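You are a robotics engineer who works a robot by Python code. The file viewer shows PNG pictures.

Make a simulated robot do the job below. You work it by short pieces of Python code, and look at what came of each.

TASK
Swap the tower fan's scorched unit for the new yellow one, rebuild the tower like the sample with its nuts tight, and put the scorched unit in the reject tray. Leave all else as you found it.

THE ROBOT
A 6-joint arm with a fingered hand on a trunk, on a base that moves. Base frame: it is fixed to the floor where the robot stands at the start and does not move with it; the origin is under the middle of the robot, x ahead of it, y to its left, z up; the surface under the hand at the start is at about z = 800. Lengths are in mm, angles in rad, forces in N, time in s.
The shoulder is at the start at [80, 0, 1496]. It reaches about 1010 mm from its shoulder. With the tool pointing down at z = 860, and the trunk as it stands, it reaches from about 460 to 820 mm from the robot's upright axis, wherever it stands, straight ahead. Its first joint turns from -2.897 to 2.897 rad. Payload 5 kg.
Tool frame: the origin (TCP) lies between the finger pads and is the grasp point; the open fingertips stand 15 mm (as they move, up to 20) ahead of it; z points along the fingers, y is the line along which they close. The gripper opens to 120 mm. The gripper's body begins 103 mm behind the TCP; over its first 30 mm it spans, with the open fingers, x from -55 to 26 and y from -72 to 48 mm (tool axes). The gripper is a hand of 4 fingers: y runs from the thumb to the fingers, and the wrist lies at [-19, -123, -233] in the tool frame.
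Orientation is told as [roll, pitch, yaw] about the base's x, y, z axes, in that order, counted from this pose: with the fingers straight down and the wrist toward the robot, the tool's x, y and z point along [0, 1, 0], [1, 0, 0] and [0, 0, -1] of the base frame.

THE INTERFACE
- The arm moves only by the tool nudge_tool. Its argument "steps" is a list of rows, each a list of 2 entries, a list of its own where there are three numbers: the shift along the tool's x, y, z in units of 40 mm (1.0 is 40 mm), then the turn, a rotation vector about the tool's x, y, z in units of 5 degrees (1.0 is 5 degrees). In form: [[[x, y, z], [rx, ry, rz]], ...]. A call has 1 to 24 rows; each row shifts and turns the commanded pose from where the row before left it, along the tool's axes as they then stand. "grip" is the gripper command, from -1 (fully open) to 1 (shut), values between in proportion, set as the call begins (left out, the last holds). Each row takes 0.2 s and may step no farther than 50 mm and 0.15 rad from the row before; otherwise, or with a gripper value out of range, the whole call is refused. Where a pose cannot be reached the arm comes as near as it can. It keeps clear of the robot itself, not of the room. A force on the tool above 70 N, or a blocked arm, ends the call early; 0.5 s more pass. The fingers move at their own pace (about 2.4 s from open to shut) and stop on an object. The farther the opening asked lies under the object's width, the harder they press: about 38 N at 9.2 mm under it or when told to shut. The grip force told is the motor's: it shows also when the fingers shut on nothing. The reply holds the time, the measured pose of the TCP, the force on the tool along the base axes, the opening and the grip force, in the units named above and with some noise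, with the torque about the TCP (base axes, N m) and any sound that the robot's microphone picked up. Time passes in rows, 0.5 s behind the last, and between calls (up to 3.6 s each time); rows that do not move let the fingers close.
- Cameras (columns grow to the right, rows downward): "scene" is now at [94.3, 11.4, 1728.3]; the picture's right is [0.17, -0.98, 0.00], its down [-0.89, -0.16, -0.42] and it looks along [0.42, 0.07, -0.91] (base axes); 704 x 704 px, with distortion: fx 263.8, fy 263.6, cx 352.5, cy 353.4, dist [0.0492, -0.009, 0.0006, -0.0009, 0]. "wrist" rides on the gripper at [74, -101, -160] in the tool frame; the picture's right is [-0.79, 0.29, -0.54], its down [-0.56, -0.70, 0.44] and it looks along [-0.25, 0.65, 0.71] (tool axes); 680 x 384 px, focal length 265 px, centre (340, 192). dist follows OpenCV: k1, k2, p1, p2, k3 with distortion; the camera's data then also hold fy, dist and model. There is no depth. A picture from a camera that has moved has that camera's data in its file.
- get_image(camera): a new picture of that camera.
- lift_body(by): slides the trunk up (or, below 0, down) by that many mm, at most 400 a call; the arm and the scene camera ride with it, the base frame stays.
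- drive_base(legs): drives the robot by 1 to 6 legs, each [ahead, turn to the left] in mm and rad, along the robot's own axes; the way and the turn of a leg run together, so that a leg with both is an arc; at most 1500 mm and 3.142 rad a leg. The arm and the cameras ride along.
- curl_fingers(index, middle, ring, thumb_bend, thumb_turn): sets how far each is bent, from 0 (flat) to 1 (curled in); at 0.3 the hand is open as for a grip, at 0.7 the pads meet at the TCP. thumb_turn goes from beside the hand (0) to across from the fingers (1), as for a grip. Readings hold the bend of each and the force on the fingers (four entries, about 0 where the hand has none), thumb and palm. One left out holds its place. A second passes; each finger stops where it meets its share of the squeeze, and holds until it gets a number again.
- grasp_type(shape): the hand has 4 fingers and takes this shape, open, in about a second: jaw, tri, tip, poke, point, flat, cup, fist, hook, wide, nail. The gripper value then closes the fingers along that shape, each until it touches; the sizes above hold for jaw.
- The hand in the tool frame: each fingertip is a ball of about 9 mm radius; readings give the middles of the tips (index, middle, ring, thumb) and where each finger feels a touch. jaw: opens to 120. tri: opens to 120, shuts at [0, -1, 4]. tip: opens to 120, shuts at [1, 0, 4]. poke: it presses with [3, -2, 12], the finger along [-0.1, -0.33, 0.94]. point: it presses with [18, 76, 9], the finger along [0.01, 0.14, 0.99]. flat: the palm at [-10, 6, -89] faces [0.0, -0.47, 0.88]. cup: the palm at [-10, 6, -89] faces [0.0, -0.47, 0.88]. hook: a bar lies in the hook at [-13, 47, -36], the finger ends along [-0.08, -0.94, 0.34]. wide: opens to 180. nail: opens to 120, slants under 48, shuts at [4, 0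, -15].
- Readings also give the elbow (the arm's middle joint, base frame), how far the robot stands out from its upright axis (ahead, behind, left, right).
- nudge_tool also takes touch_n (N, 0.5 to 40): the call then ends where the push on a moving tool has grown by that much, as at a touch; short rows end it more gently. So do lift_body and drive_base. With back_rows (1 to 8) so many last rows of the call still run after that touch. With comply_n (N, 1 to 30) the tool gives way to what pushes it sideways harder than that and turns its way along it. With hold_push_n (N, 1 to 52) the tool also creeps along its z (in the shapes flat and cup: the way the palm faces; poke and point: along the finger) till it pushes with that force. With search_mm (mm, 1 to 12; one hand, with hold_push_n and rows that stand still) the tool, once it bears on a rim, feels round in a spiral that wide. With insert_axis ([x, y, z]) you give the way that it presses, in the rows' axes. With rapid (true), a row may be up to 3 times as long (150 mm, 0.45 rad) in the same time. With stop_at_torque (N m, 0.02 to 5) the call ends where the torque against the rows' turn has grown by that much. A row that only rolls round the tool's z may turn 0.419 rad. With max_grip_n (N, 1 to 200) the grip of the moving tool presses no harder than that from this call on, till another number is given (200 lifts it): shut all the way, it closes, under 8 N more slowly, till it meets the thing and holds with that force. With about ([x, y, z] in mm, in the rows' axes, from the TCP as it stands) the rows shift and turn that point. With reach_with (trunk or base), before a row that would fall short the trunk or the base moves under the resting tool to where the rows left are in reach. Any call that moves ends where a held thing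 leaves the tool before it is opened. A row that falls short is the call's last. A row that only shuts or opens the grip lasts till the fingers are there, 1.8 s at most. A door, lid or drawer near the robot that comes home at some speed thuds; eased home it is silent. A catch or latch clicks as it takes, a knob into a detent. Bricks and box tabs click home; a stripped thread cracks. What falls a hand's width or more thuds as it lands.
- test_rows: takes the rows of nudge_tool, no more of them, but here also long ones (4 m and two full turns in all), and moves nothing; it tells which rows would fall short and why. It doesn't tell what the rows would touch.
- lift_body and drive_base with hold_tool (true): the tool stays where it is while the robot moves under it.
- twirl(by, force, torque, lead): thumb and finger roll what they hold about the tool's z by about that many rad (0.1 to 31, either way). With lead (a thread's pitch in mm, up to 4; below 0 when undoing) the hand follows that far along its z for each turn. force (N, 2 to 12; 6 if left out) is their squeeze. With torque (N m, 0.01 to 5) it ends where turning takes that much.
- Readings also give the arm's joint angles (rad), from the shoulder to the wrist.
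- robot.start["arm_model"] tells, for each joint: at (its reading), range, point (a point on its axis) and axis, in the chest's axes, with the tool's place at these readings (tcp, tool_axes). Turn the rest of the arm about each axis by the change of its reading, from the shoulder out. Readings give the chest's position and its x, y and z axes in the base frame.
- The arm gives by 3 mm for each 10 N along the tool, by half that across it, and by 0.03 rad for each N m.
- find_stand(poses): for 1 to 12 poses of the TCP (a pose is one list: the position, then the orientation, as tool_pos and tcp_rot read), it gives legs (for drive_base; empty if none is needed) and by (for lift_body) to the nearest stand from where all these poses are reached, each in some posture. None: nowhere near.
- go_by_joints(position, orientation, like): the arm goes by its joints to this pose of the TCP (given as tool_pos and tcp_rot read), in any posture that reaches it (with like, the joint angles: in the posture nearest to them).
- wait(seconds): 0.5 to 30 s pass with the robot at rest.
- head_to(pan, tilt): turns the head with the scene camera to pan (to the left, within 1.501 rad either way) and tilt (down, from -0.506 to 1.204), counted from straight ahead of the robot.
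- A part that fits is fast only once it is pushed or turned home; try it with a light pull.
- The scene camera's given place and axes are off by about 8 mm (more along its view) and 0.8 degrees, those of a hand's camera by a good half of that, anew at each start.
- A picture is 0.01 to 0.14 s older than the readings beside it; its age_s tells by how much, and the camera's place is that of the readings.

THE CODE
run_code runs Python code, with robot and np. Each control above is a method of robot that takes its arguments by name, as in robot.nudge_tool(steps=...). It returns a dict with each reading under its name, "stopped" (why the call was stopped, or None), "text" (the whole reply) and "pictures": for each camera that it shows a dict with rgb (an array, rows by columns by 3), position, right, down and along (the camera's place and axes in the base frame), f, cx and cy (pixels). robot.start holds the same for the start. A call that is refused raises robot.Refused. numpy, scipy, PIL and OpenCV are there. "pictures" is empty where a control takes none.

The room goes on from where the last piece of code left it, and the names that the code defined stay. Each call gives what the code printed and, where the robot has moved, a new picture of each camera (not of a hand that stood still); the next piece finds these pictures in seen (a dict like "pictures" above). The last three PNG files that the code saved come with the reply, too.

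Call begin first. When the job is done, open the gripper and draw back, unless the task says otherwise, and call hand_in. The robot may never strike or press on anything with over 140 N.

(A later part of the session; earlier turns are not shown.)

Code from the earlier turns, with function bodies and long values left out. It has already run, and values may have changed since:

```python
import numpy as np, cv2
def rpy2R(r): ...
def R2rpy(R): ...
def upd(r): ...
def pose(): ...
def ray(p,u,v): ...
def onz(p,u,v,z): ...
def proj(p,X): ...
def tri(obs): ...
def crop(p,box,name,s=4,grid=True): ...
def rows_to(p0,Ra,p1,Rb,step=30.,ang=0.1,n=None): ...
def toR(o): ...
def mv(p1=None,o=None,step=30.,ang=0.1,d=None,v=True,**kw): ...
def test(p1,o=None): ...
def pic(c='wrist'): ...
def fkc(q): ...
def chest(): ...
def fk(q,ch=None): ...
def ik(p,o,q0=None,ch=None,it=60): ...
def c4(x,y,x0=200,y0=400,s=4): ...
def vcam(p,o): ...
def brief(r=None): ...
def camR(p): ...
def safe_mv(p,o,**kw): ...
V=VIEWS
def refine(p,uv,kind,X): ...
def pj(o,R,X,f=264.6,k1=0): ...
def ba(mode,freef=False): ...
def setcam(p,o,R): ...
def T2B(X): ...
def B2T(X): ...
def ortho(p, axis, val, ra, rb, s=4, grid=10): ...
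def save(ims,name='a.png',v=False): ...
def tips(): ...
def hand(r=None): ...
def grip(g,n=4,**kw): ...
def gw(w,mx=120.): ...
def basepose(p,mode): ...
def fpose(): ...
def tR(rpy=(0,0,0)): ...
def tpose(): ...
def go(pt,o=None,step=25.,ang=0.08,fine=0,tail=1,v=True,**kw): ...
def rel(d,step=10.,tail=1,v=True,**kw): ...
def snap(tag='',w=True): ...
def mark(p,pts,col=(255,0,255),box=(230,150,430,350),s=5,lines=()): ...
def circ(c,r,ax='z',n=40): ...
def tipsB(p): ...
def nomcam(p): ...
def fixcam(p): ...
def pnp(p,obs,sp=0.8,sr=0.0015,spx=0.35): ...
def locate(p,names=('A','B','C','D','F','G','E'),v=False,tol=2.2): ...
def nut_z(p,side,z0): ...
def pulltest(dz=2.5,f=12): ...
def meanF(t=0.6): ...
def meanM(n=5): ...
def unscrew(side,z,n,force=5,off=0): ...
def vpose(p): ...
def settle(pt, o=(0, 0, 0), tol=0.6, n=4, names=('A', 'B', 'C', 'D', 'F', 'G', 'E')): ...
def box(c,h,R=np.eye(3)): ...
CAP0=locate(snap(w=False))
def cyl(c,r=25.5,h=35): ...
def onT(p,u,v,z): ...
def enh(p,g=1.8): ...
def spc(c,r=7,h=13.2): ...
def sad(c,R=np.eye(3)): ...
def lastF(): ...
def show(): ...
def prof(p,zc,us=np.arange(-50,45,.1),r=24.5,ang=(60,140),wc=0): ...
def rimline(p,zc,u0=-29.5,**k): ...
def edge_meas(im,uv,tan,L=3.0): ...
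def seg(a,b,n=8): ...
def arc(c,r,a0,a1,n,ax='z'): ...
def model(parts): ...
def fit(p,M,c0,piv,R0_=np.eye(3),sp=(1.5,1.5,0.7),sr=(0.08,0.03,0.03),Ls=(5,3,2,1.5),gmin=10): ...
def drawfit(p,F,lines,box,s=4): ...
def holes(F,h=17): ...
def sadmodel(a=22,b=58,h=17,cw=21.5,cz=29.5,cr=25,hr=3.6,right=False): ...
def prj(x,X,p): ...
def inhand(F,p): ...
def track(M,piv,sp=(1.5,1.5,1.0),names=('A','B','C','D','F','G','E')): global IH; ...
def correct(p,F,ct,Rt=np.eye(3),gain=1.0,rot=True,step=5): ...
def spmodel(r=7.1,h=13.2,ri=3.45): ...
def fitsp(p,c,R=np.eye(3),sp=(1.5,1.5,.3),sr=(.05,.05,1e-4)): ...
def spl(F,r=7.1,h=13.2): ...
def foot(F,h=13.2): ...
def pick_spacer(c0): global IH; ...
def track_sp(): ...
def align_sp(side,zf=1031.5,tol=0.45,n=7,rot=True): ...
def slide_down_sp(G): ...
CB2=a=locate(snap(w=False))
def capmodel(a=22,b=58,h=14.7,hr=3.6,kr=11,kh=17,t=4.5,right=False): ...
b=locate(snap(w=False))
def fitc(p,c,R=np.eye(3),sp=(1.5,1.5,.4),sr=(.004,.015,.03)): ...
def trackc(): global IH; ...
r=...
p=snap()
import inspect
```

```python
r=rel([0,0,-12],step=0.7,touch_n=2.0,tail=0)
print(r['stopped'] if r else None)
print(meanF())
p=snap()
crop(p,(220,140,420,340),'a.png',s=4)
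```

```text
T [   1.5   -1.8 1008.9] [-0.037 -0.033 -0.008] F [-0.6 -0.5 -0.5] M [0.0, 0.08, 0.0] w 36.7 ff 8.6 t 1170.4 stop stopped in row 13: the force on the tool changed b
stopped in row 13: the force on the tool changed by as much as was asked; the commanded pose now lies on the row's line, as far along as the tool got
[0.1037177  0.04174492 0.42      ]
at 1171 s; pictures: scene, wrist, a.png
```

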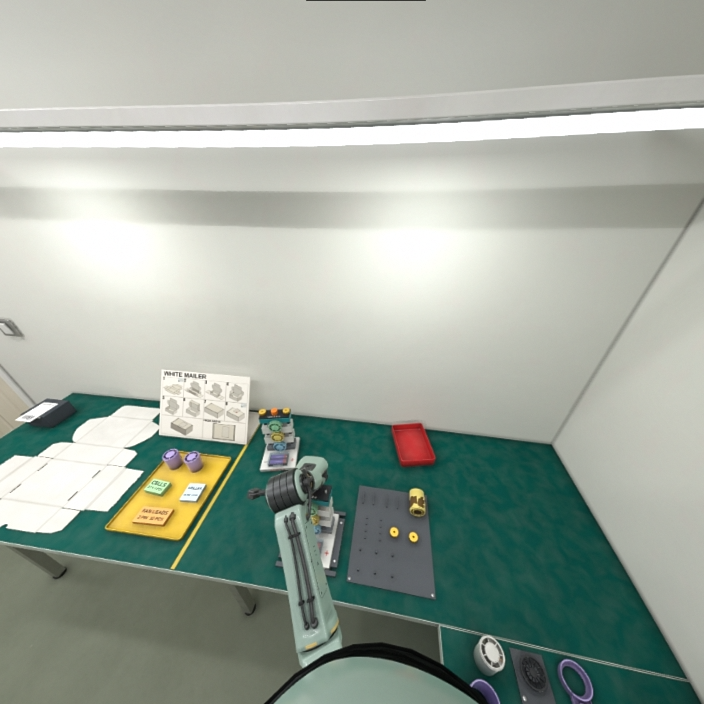

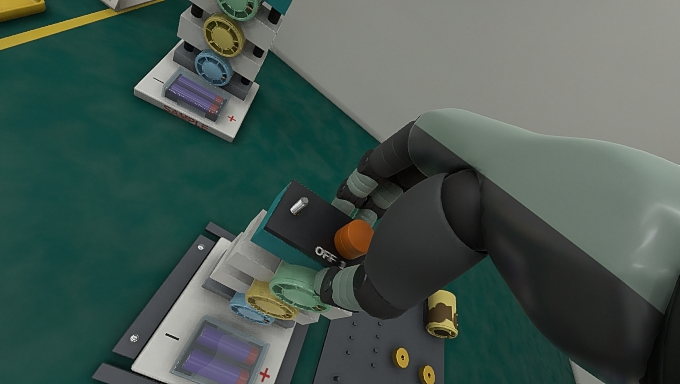

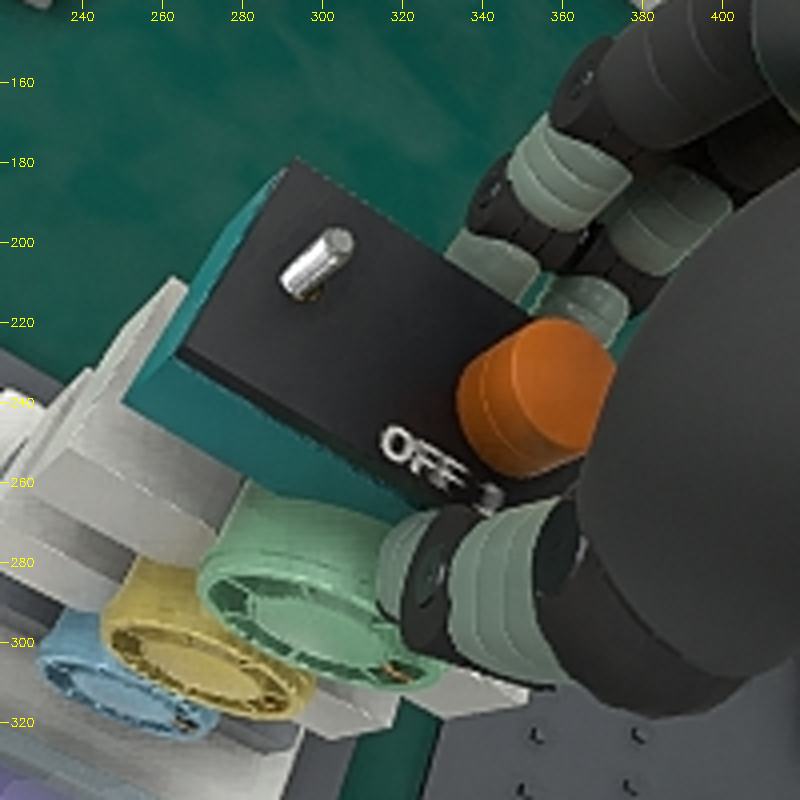

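```python
r=rel([0,0,-3],step=0.5,touch_n=3.0,tail=0)
print(meanF())
p=snap()
print(type(CAP0))
try:
    save([p['rgb'][140:340,220:420].repeat(3,0).repeat(3,1), CAP0['rgb'][140:340,220:420].repeat(3,0).repeat(3,1)],'a.png')
except Exception as e: print(e)
```

```text
T [   1.8   -2.2 1008.1] [-0.038 -0.031 -0.008] F [-0.6  0.1  0.7] M [0.02, 0.07, -0.02] w 36.7 ff 9.4 t 1173.2 stop stopped in row 6: the force on the tool changed by
[-0.54311979 -0.38732531  0.59      ]
<class 'dict'>
at 1174 s; pictures: scene, wrist, a.png
```

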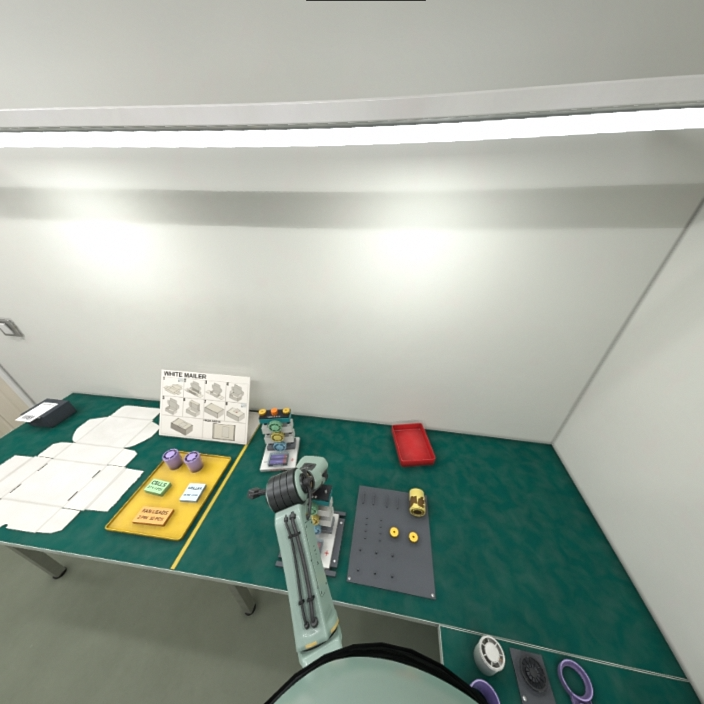

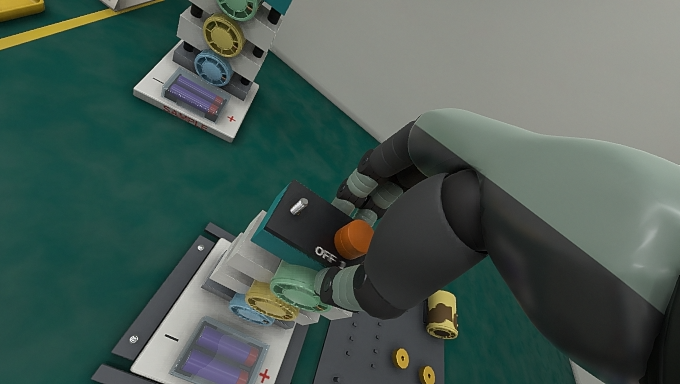

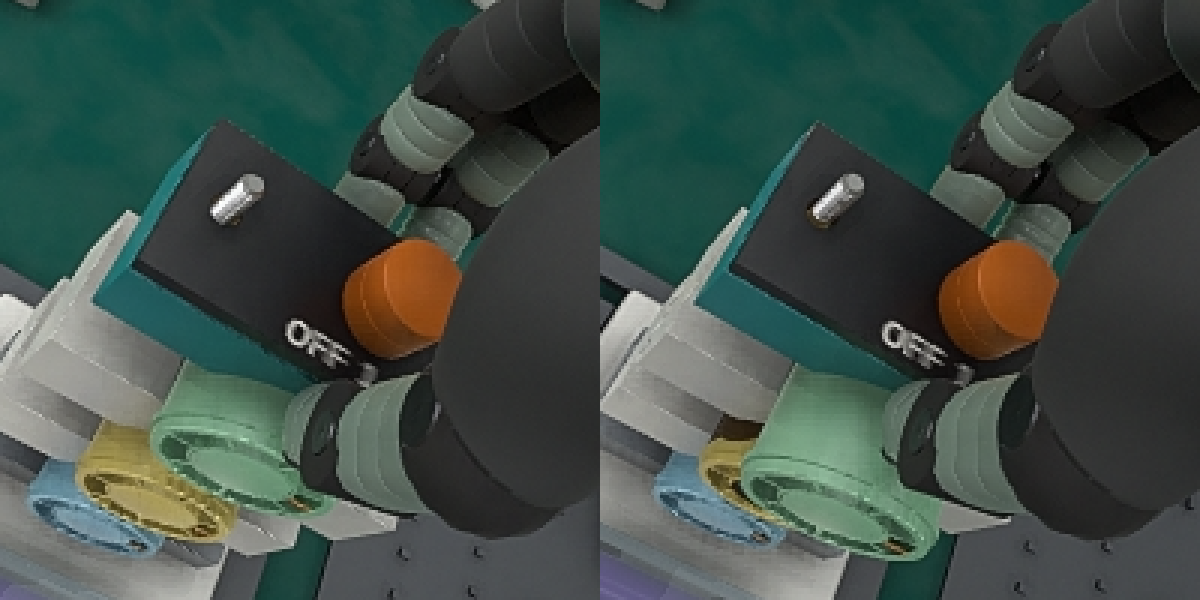

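```python
grip(gw(64),5); show()
rel([0,0,20],step=4,touch_n=4)
rel([0,0,55],step=12)
go([-60,-70,1085],[0,-0.15,0.25])
p=snap(); 
print(locate(p) if False else '')
crop(p,(200,100,460,360),'a.png',s=4)
PF1=p
```

```text
T [   2.    -1.6 1008.3] [-0.037 -0.033 -0.008] F [0.2 0.  0.1] M [-0.02, -0.01, 0.04] w 63.8 ff 0.0 t 1176.5 stop 
T [   2.1   -2.8 1028.1] [-0.038 -0.033 -0.008] F [-0.6  0.4  0.3] M [0.02, 0.02, -0.01] w 64.1 ff 0.1 t 1178.2 stop 
T [   1.4   -1.  1082. ] [-0.038 -0.033 -0.007] F [ 0.8 -0.7  0. ] M [-0.01, 0.01, 0.02] w 64.1 ff 0.0 t 1179.4 stop 
T [ -60.   -70.  1086.1] [-0.002 -0.151  0.252] F [-0.9 -0.9  0. ] M [0.04, 0.0, -0.03] w 64.1 ff 0.0 t 1181.0 stop
at 1182 s; pictures: scene, wrist, a.png
```

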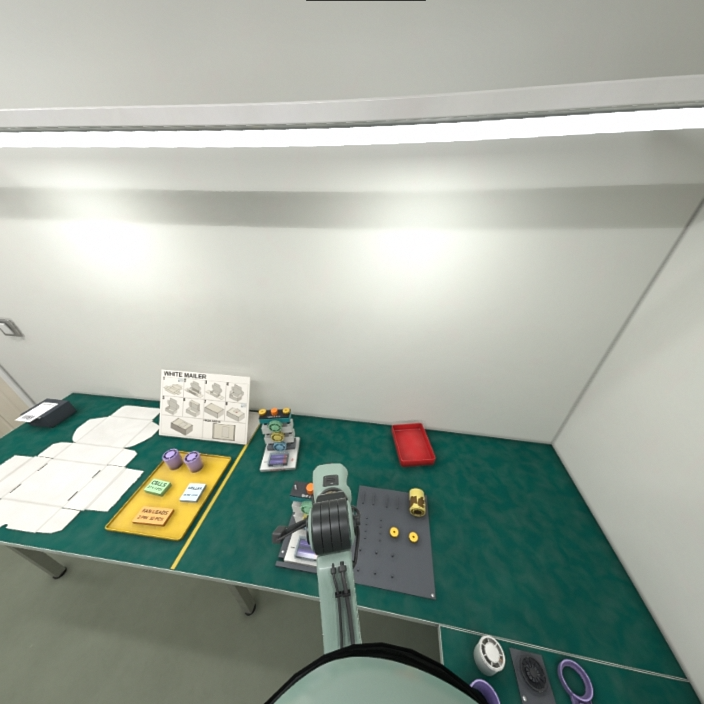

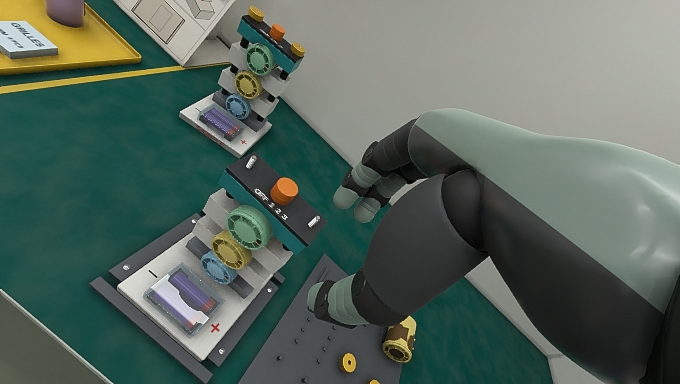

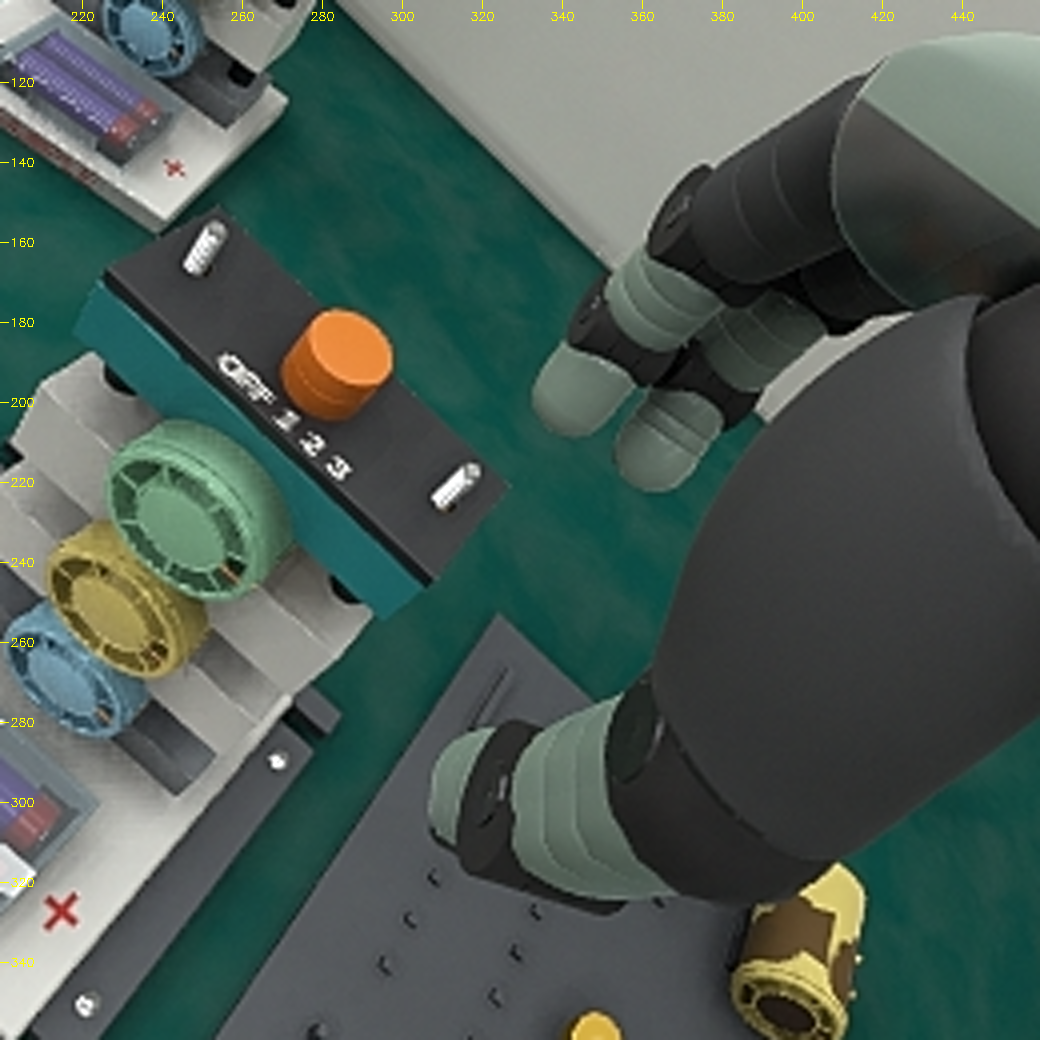

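```python
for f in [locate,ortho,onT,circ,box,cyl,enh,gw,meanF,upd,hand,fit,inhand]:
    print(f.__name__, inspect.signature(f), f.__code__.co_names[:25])
p=PF1
res=locate(p); print(type(res))
print(p.keys())
for k in (2,5,6,12):
    print(k, vpose(V[k]))
print(vpose(p))
```

```text
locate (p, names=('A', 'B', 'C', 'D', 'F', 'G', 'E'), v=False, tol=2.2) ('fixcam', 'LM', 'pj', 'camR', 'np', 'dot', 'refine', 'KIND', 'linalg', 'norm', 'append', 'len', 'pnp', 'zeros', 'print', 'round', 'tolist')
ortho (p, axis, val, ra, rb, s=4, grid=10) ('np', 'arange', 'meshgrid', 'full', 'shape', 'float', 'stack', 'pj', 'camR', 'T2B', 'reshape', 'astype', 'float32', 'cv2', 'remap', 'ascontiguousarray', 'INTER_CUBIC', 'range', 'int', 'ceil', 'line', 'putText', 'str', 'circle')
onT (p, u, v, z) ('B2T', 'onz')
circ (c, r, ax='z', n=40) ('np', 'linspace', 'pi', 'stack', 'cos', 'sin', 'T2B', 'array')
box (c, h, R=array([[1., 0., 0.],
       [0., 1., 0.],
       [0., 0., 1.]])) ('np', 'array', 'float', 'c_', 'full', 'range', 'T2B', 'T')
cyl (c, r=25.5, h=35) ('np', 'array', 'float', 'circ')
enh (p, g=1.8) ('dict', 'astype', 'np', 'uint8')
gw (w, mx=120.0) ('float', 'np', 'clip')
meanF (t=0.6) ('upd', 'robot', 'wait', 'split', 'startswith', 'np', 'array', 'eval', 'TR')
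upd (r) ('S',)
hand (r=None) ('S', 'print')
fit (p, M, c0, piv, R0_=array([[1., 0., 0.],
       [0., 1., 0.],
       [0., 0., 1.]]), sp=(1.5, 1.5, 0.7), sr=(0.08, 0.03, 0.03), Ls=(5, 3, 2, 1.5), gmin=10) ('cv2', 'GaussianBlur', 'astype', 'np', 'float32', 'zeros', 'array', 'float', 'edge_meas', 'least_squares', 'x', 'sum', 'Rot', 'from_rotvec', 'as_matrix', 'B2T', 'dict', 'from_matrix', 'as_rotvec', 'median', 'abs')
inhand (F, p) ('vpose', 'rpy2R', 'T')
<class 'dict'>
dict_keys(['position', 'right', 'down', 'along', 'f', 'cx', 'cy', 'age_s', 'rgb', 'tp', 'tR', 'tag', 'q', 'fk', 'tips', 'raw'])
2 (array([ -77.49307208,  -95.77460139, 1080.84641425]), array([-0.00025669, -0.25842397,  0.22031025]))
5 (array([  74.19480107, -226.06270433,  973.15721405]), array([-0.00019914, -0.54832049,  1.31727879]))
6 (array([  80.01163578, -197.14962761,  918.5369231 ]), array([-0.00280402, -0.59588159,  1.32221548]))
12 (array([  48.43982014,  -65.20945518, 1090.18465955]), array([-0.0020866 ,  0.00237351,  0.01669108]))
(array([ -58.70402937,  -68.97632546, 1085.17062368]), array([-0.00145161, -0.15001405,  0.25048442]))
at 1182 s; pictures: none, as the robot has not moved
```

```python
p=res
V2=locate(V[2])
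a=ortho(p,'u',-20,(70,-70),(1040,820),s=4); b=ortho(V2,'u',-20,(70,-70),(1040,820),s=4)
print(type(a),getattr(a,'shape',None))
save([a,b],'a.png')
for zc in (850,909.5,968.5):
    print(zc, rimline(p,zc), rimline(V2,zc))
```

```text
Traceback (most recent call last):
  File "code111", line 3, in <module>
    a=ortho(p,'u',-20,(70,-70),(1040,820),s=4); b=ortho(V2,'u',-20,(70,-70),(1040,820),s=4)
  File "code22", line 28, in ortho
    im=cv2.remap(np.ascontiguousarray(p['rgb']),uv[...,0],uv[...,1],cv2.INTER_CUBIC)
cv2.error: OpenCV(4.12.0) /io/opencv/modules/imgproc/src/imgwarp.cpp:1703: error: (-215:Assertion failed) !_map1.empty() in function 'remap'
at 1182 s; pictures: none, as the robot has not moved
```

```python
try:
    a=ortho(p,'u',-20,(-70,70),(820,1040),s=4); b=ortho(V2,'u',-20,(-70,70),(820,1040),s=4)
except Exception as e:
    print(e)
    a=ortho(p,0,-20,(-70,70),(820,1040),s=4); b=ortho(V2,0,-20,(-70,70),(820,1040),s=4)
print(type(a),getattr(a,'shape',None))
save([a,b],'a.png')
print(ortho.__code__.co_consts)
for zc in (850,909.5,968.5):
    print(zc, rimline(p,zc), rimline(V2,zc))
```

```text
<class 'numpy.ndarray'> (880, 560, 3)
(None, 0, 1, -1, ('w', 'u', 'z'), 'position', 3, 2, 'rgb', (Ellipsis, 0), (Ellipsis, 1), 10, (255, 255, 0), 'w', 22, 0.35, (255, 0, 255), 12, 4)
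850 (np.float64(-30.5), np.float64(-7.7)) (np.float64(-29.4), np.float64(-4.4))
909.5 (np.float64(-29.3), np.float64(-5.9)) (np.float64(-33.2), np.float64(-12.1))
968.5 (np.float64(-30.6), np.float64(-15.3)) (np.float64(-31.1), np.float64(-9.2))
at 1182 s; pictures: a.png
```

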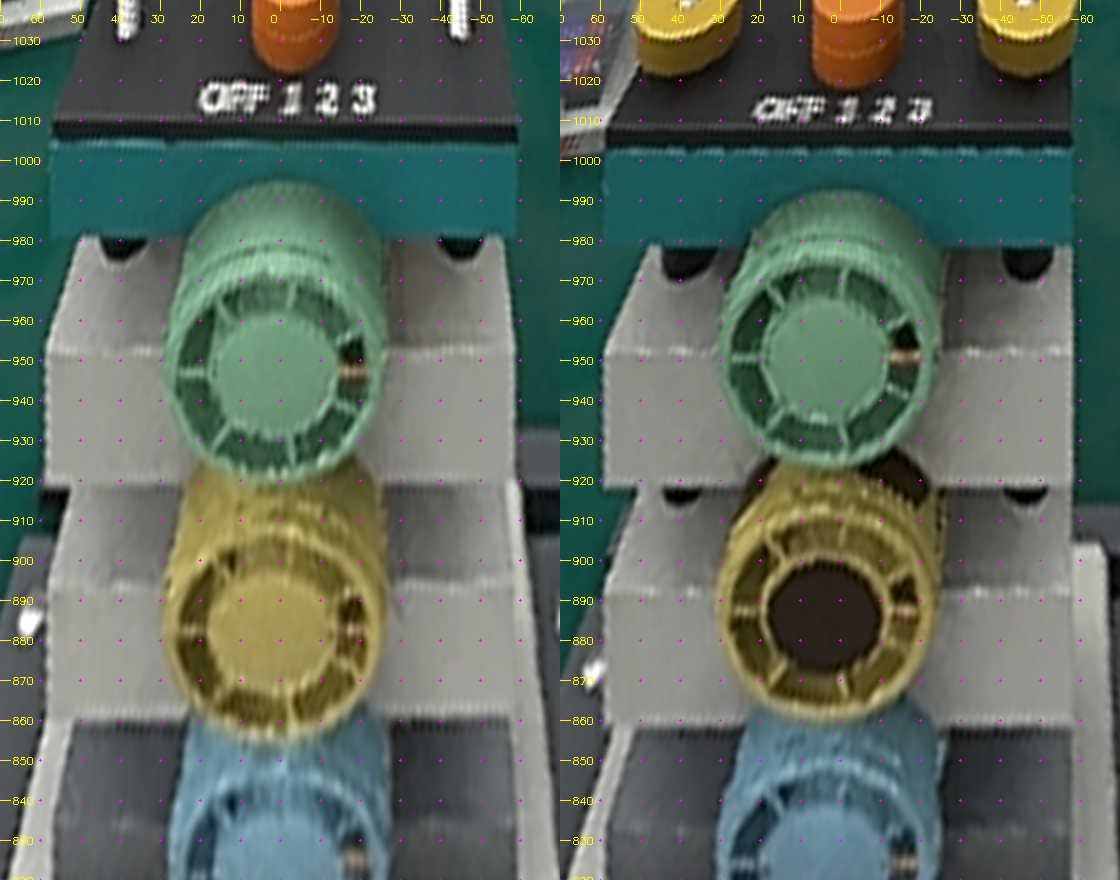

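```python
go([-77.5,-95.8,1080.8],[0,-0.258,0.22])
pa=locate(snap())
go([60,-200,1085],[0,-0.45,1.0],v=False)
go([74.2,-226,1000],[0,-0.548,1.317],v=False)
go([74.2,-226,973.2],[0,-0.548,1.317])
pb=snap()
print(vpose(pa),vpose(pb))
def c(p,b,s=4): return cv2.resize(p['rgb'][b[1]:b[3],b[0]:b[2]],None,fx=s,fy=s,interpolation=cv2.INTER_CUBIC)
a=ortho(pa,'u',-18,(-70,70),(820,1040),s=4); b=ortho(V2,'u',-18,(-70,70),(820,1040),s=4)
save([a,b],'a.png')
save([pb['rgb'],V[5]['rgb']],'b.png')
```

```text
T [ -75.6  -94.  1082.8] [-0.001 -0.256  0.223] F [ 0.2 -0.3  1.1] M [-0.01, 0.04, -0.02] w 64.2 ff 0.2 t 1182.6 stop 
T [  74.  -225.8  971.5] [ 0.001 -0.549  1.318] F [0.2 0.2 0. ] M [-0.02, 0.01, 0.0] w 64.2 ff 0.0 t 1188.1 stop 
(array([ -76.46551714,  -94.29535064, 1081.37277894]), array([-0.00270787, -0.25583506,  0.22239584])) (array([  73.68596454, -225.32365035,  972.11148856]), array([-0.00122682, -0.54721181,  1.31860329]))
at 1189 s; pictures: scene, wrist, a.png, b.png
```

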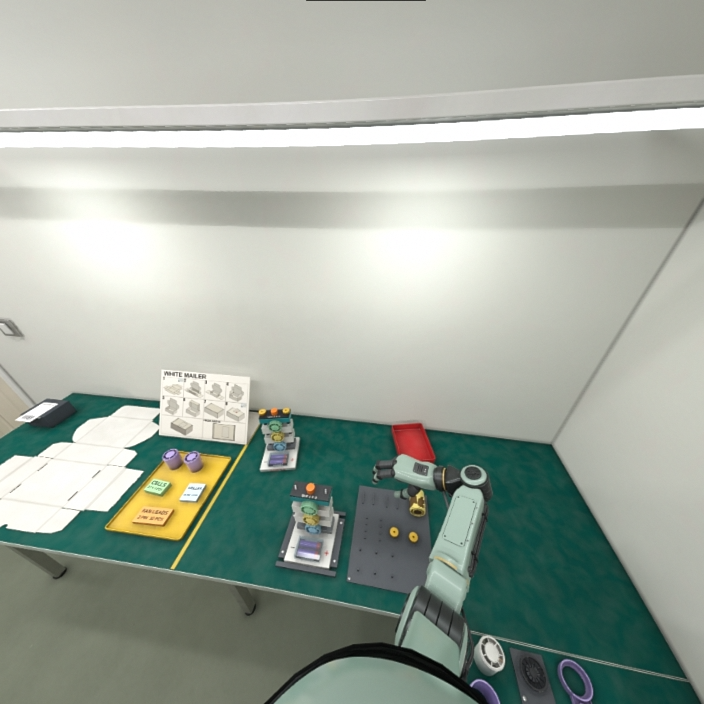

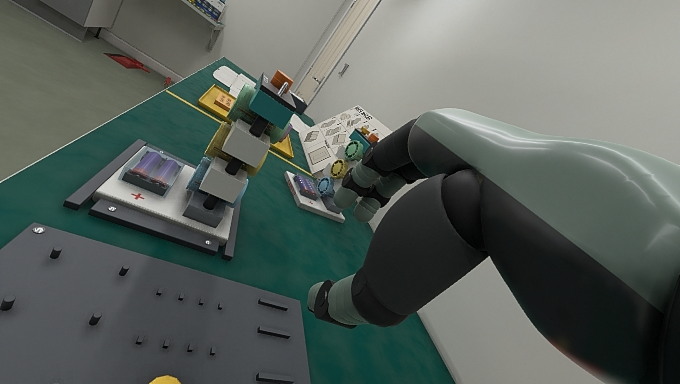

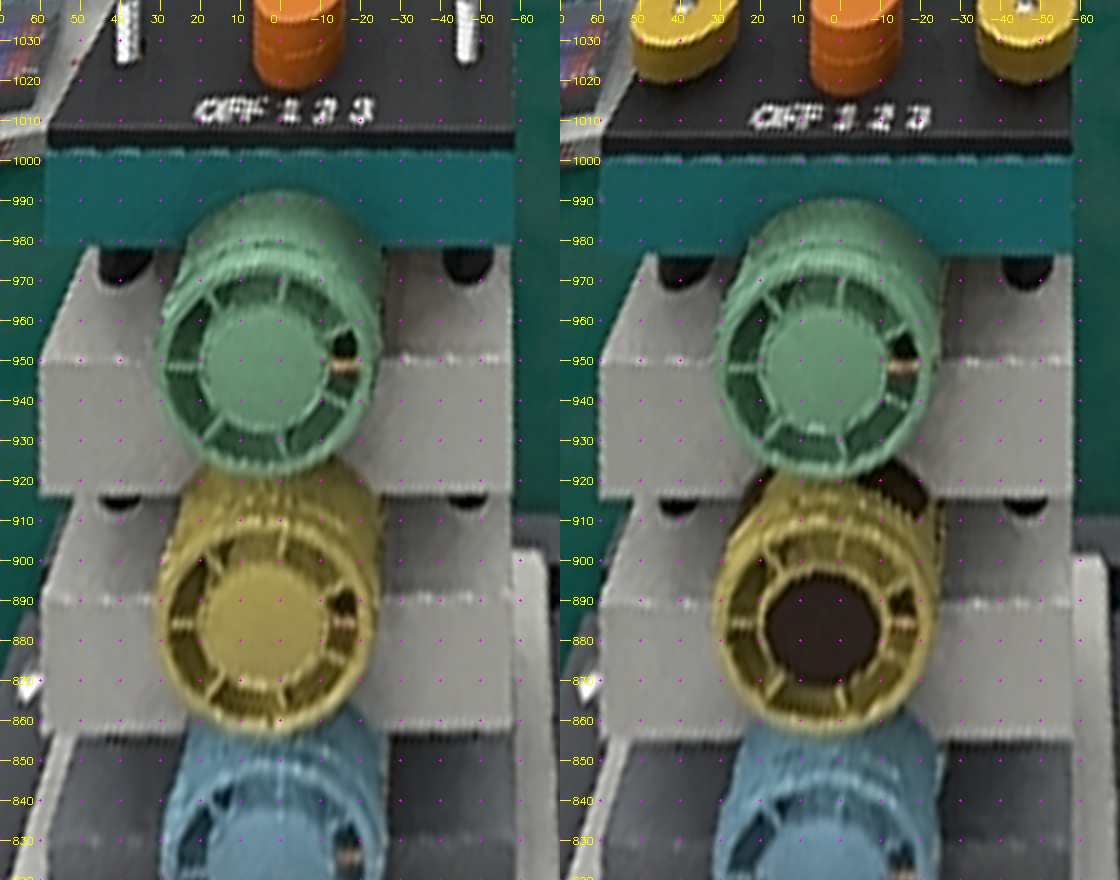

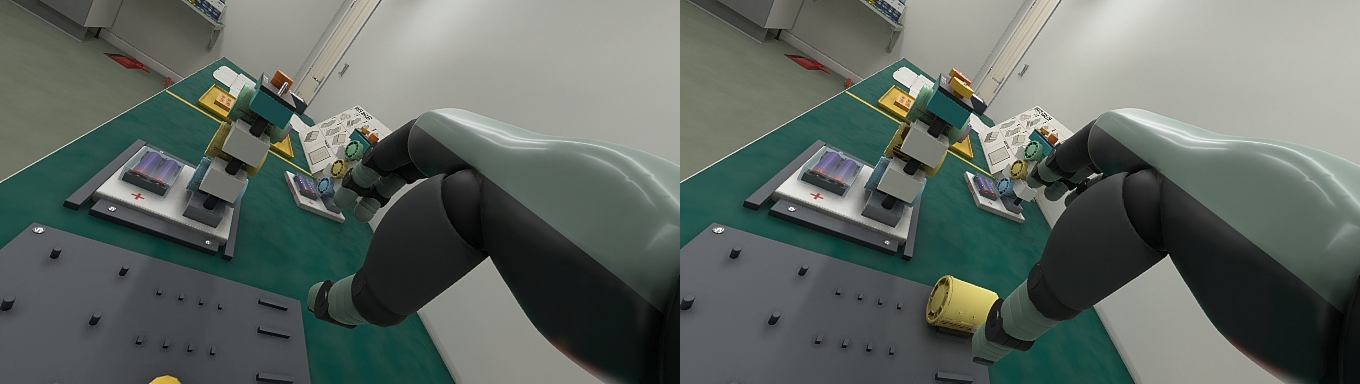

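```python
pbl=locate(pb); V5=locate(V[5])
a=ortho(pbl,'w',-57,(-50,50),(900,1050),s=6); b=ortho(V5,'w',-57,(-50,50),(900,1050),s=6)
save([a,b],'a.png')
save([c(pb,(190,55,320,205),5),c(V[5],(190,55,320,205),5)],'b.png')
```

```text
at 1189 s; pictures: a.png, b.png
```

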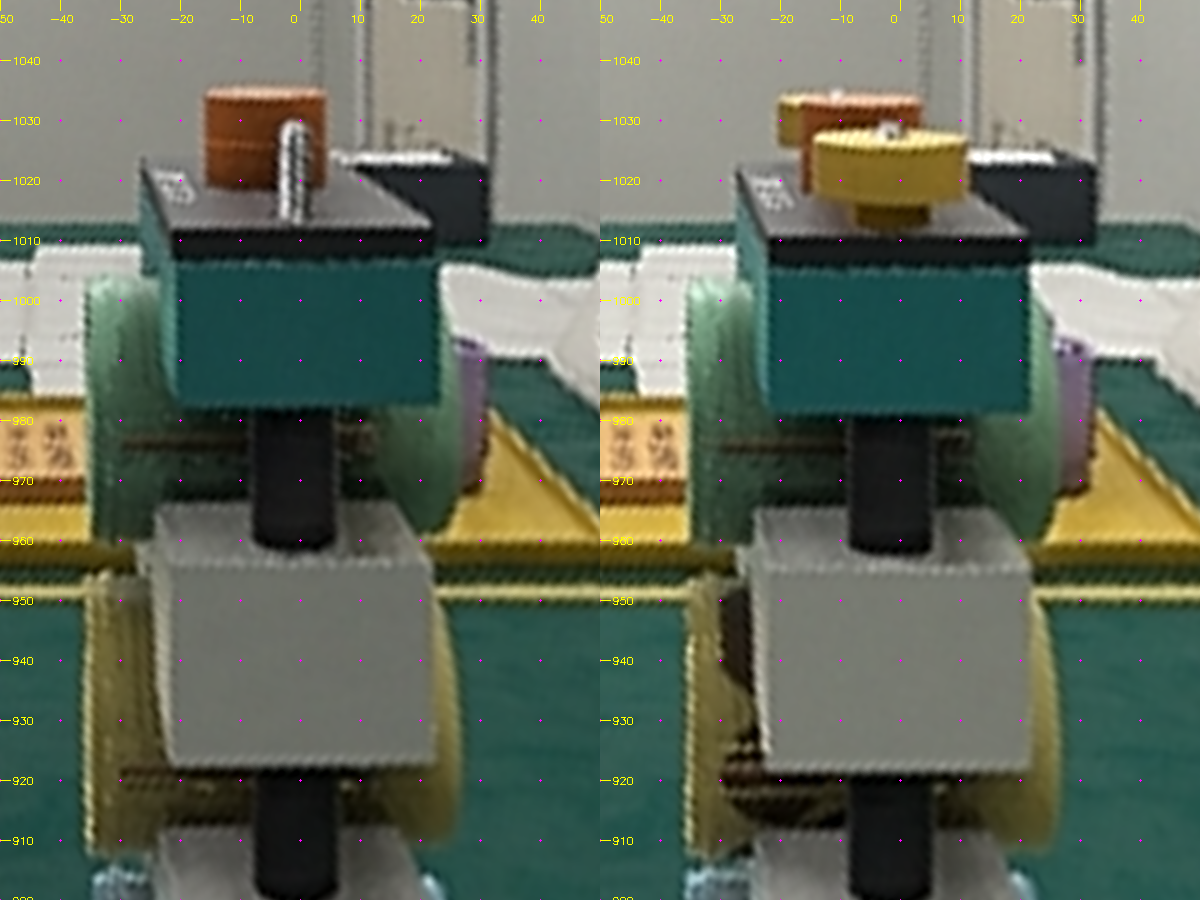

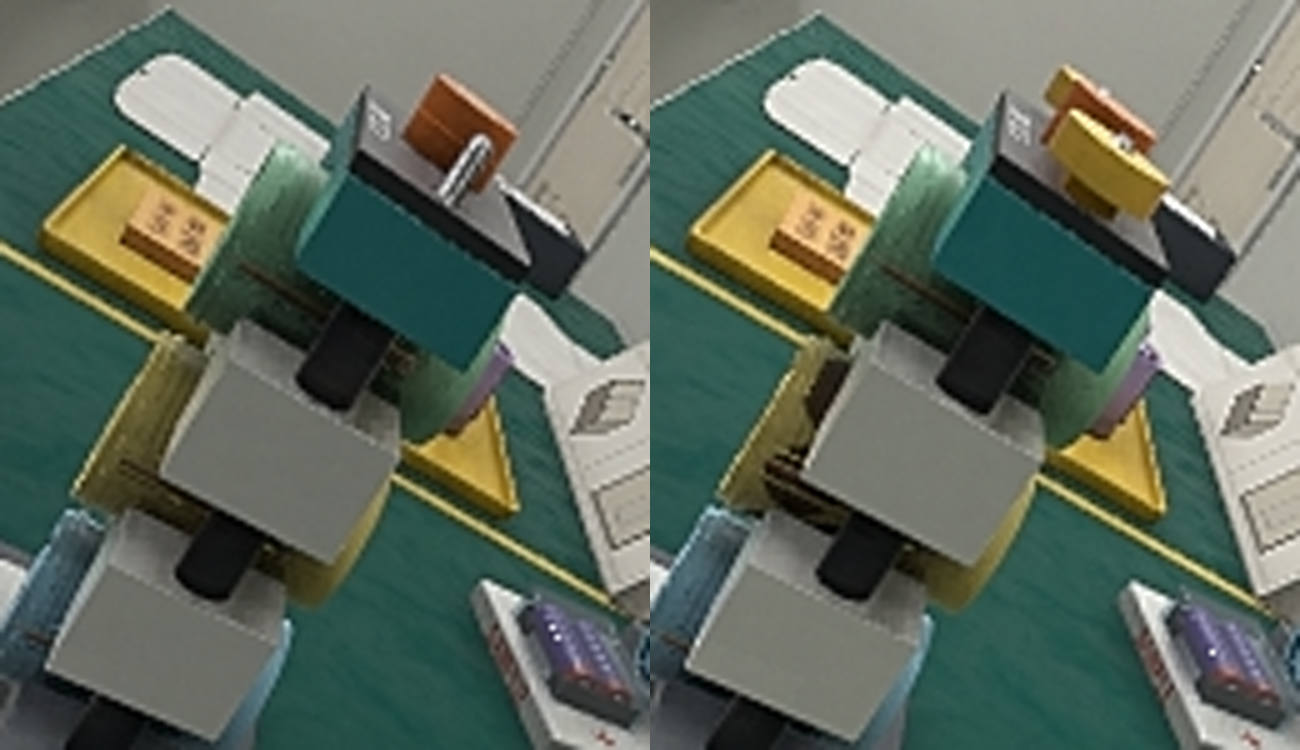

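```python
go([60,-240,1000],[0,-0.3,0.7],v=False)
go([14.5,-259,960],[0,0,0])
upd(robot.grasp_type(shape='tip'))
grip(gw(44),4,max_grip_n=4)
go([14.5,-259,860],[0,0,0])
p=snap(); hand()
def nutfit(p,c0,z=820.0,r=13.2):
    # fit top rim of nut using yellow mask edges
    M=[circ([c0[0],c0[1],z],r)]
    return M
im=ortho(p,'z',820,(-345,-235),(-25,55),s=8) 
save([im],'a.png')
```

```text
T [  14.3 -257.6  958.7] [-0.002 -0.     0.002] F [-0.9  0.1 -0.1] M [-0.01, -0.02, 0.02] w 64.2 ff 0.1 t 1193.4 stop 
T [  14.9 -258.8  861.9] [-0.001 -0.    -0.   ] F [-0.  -0.5  0.3] M [0.01, -0.02, 0.05] w 45.0 ff 0.0 t 1198.2 stop 
tip w 45.0 ff 0.1 bend [0.54, 0.93, 0.95, 0.55, 1.0] tips [[0.5, 31.2, 5.5], [-11.1, -4.3, -55.4], [-32.7, -8.6, -65.4], [-0.1, -33.3, 4.0]] forces [0.0, 0.0, 0.1, 0.1, 0.0, 0.0]
at 1199 s; pictures: scene, wrist, a.png
```

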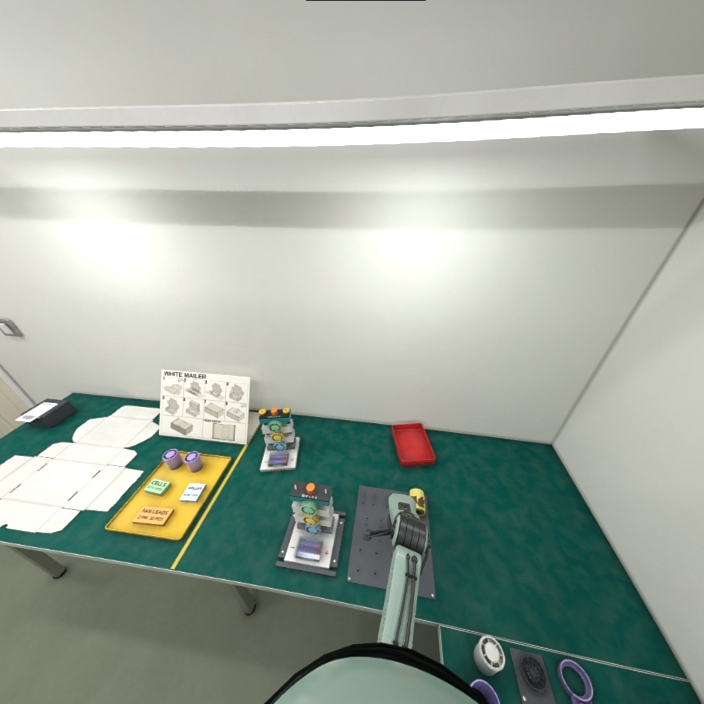

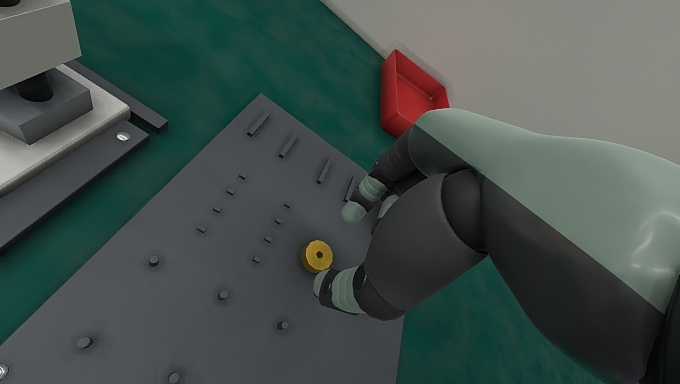

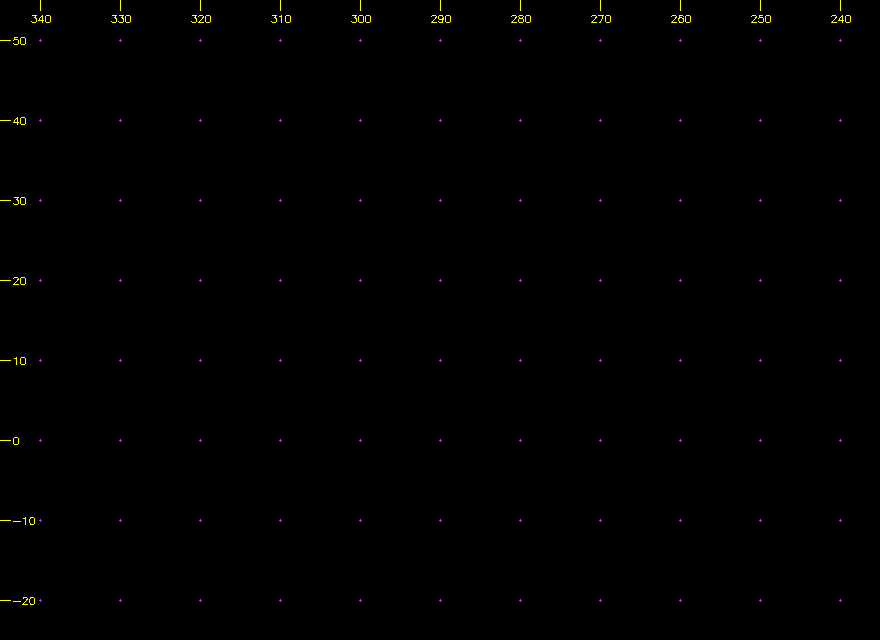

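```python
print(onT(p,319.5,254.5,820))
im=mark(p,[T2B([14.5,-259,820])],lines=[circ([14.5,-259,820],13.2),circ([14.5,-259,810],13.2),circ([14.5,-259,820],3)],box=(280,215,360,295),s=10)
save([im],'a.png')
```

```text
[  16.27699571 -259.15631163  820.        ]
at 1199 s; pictures: a.png
```

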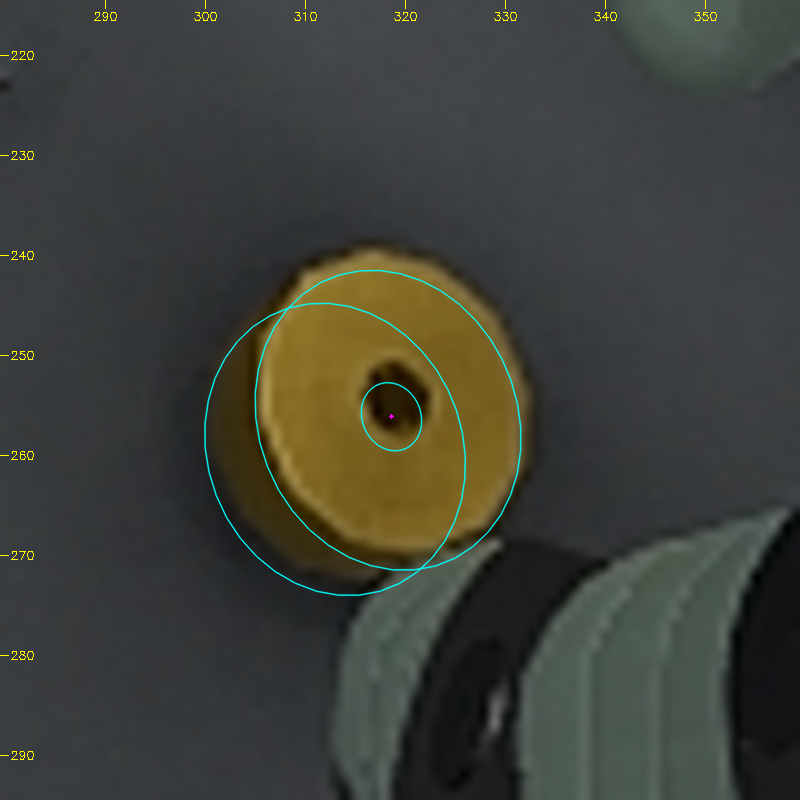

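```python
def holepx(p,c0,rad=7):
    g=p['rgb'].astype(float); Y=g[...,0]+g[...,1]
    u0,v0=c0; 
    for _ in range(3):
        us,vs=np.meshgrid(np.arange(int(u0)-rad,int(u0)+rad+2),np.arange(int(v0)-rad,int(v0)+rad+2))
        m=((us-u0)**2+(vs-v0)**2)<rad**2
        y=Y[vs,us]; hi=np.percentile(y[m],75); lo=y[m].min()
        wgt=np.clip((hi-y)/(hi-lo)-0.25,0,0.4)*m
        u0=(wgt*us).sum()/wgt.sum(); v0=(wgt*vs).sum()/wgt.sum()
    return np.array([u0,v0])
h=holepx(p,(319,254),6); N=onT(p,h[0],h[1],820); print(h,N)
go([N[0],N[1],835],[0,0,0],step=8)
go([N[0],N[1],820.5],[0,0,0],step=3,touch_n=3)
p=snap()
h=holepx(p,(342.5,241),7); print(h,onT(p,h[0],h[1],820),vpose(p))
save([mark(p,[T2B(N)],lines=[circ(N,13.2)],box=(300,195,390,295),s=8)],'a.png')
```

```text
[319.240449  254.3705002] [  16.25358497 -258.88500686  820.        ]
T [  18.2 -260.5  835.7] [-0.002  0.001 -0.001] F [-0.4 -0.4  0.3] M [0.0, -0.03, -0.01] w 45.0 ff 0.2 t 1199.8 stop 
T [  16.9 -257.8  820.7] [ 0.009 -0.008  0.   ] F [-0.2  0.5 -0.3] M [-0.01, 0.01, 0.0] w 45.0 ff 0.0 t 1201.4 stop 
[344.58165548 243.29362416] [  17.40038636 -259.69042104  820.        ] (array([  16.04662883, -258.07401774,  820.56516828]), array([ 0.00704213, -0.00731386,  0.00088682]))
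at 1202 s; pictures: scene, wrist, a.png
```

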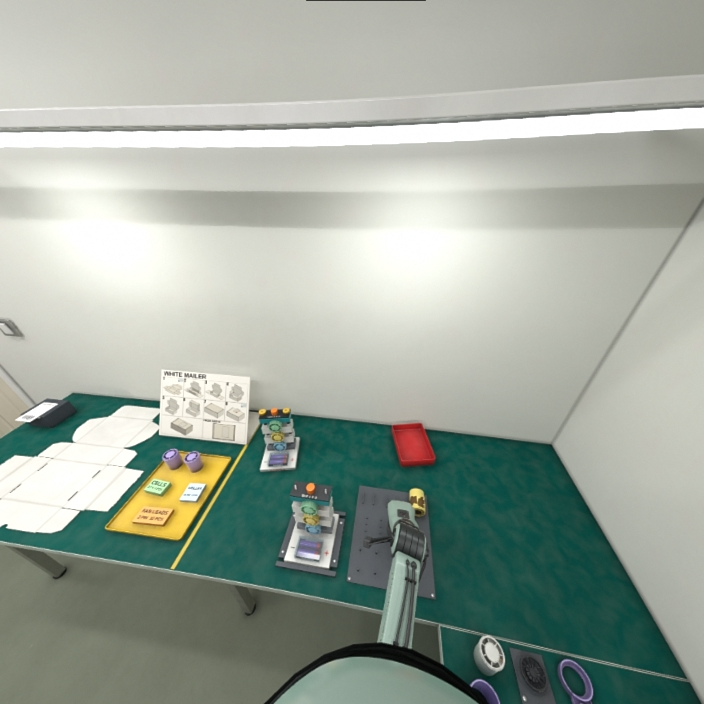

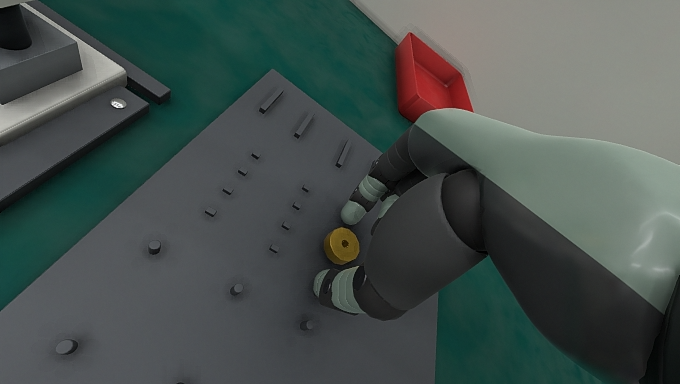

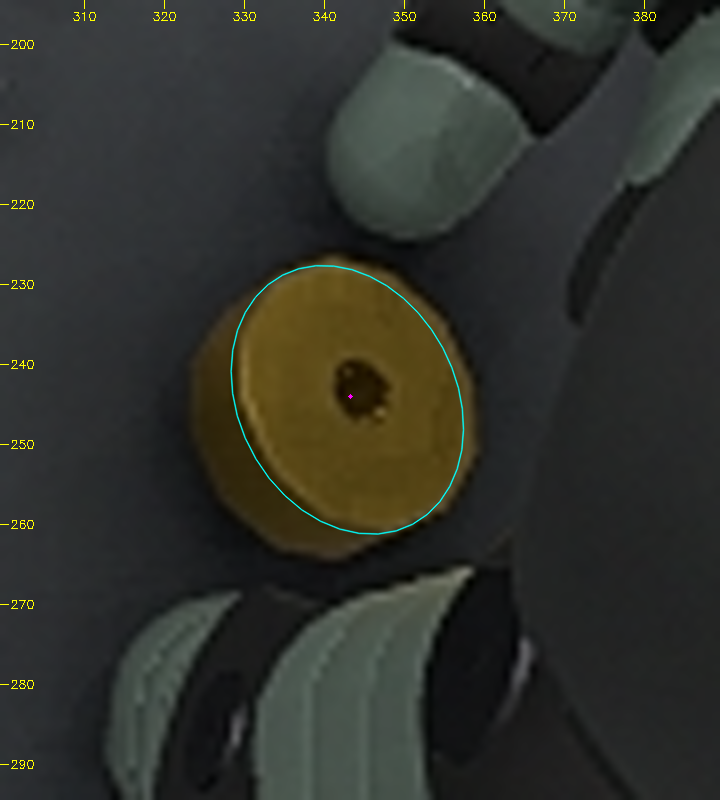

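```python
def nutrel(p,z,c0=(343,242)):
    h=holepx(p,c0,7); n=onT(p,h[0],h[1],z); t,o=vpose(p); return h,n,n-t
for k in range(4):
    h,n,d=nutrel(p,820); print(h.round(1),n.round(1),d.round(2))
    e=np.array([d[0]+0.7,d[1]-0.2,0])
    if abs(e[1])<0.45 and abs(e[0])<1.5: break
    rel(e*np.array([0.6,0.8,0]),step=1.0,tail=2)
    p=snap()
save([mark(p,[T2B(n)],lines=[circ(n,13.2)],box=(300,195,390,295),s=8)],'a.png')
```

```text
[344.6 243.3] [  17.4 -259.7  820. ] [ 1.35 -1.62 -0.57]
T [  17.5 -258.4  820.7] [ 0.008 -0.008  0.002] F [-0.3  0.1 -0.2] M [-0.02, -0.03, -0.01] w 45.0 ff 0.1 t 1202.8 stop 
[343.5 242.9] [  17.7 -258.9  820. ] [ 1.24 -0.67 -0.72]
T [  18.6 -259.6  820.7] [ 0.007 -0.008  0.001] F [0.6 0.2 0.3] M [0.06, -0.05, -0.03] w 45.0 ff 0.0 t 1204.2 stop 
[342.2 243.6] [  17.3 -259.3  820. ] [-0.05  0.22 -0.5 ]
at 1205 s; pictures: scene, wrist, a.png
```

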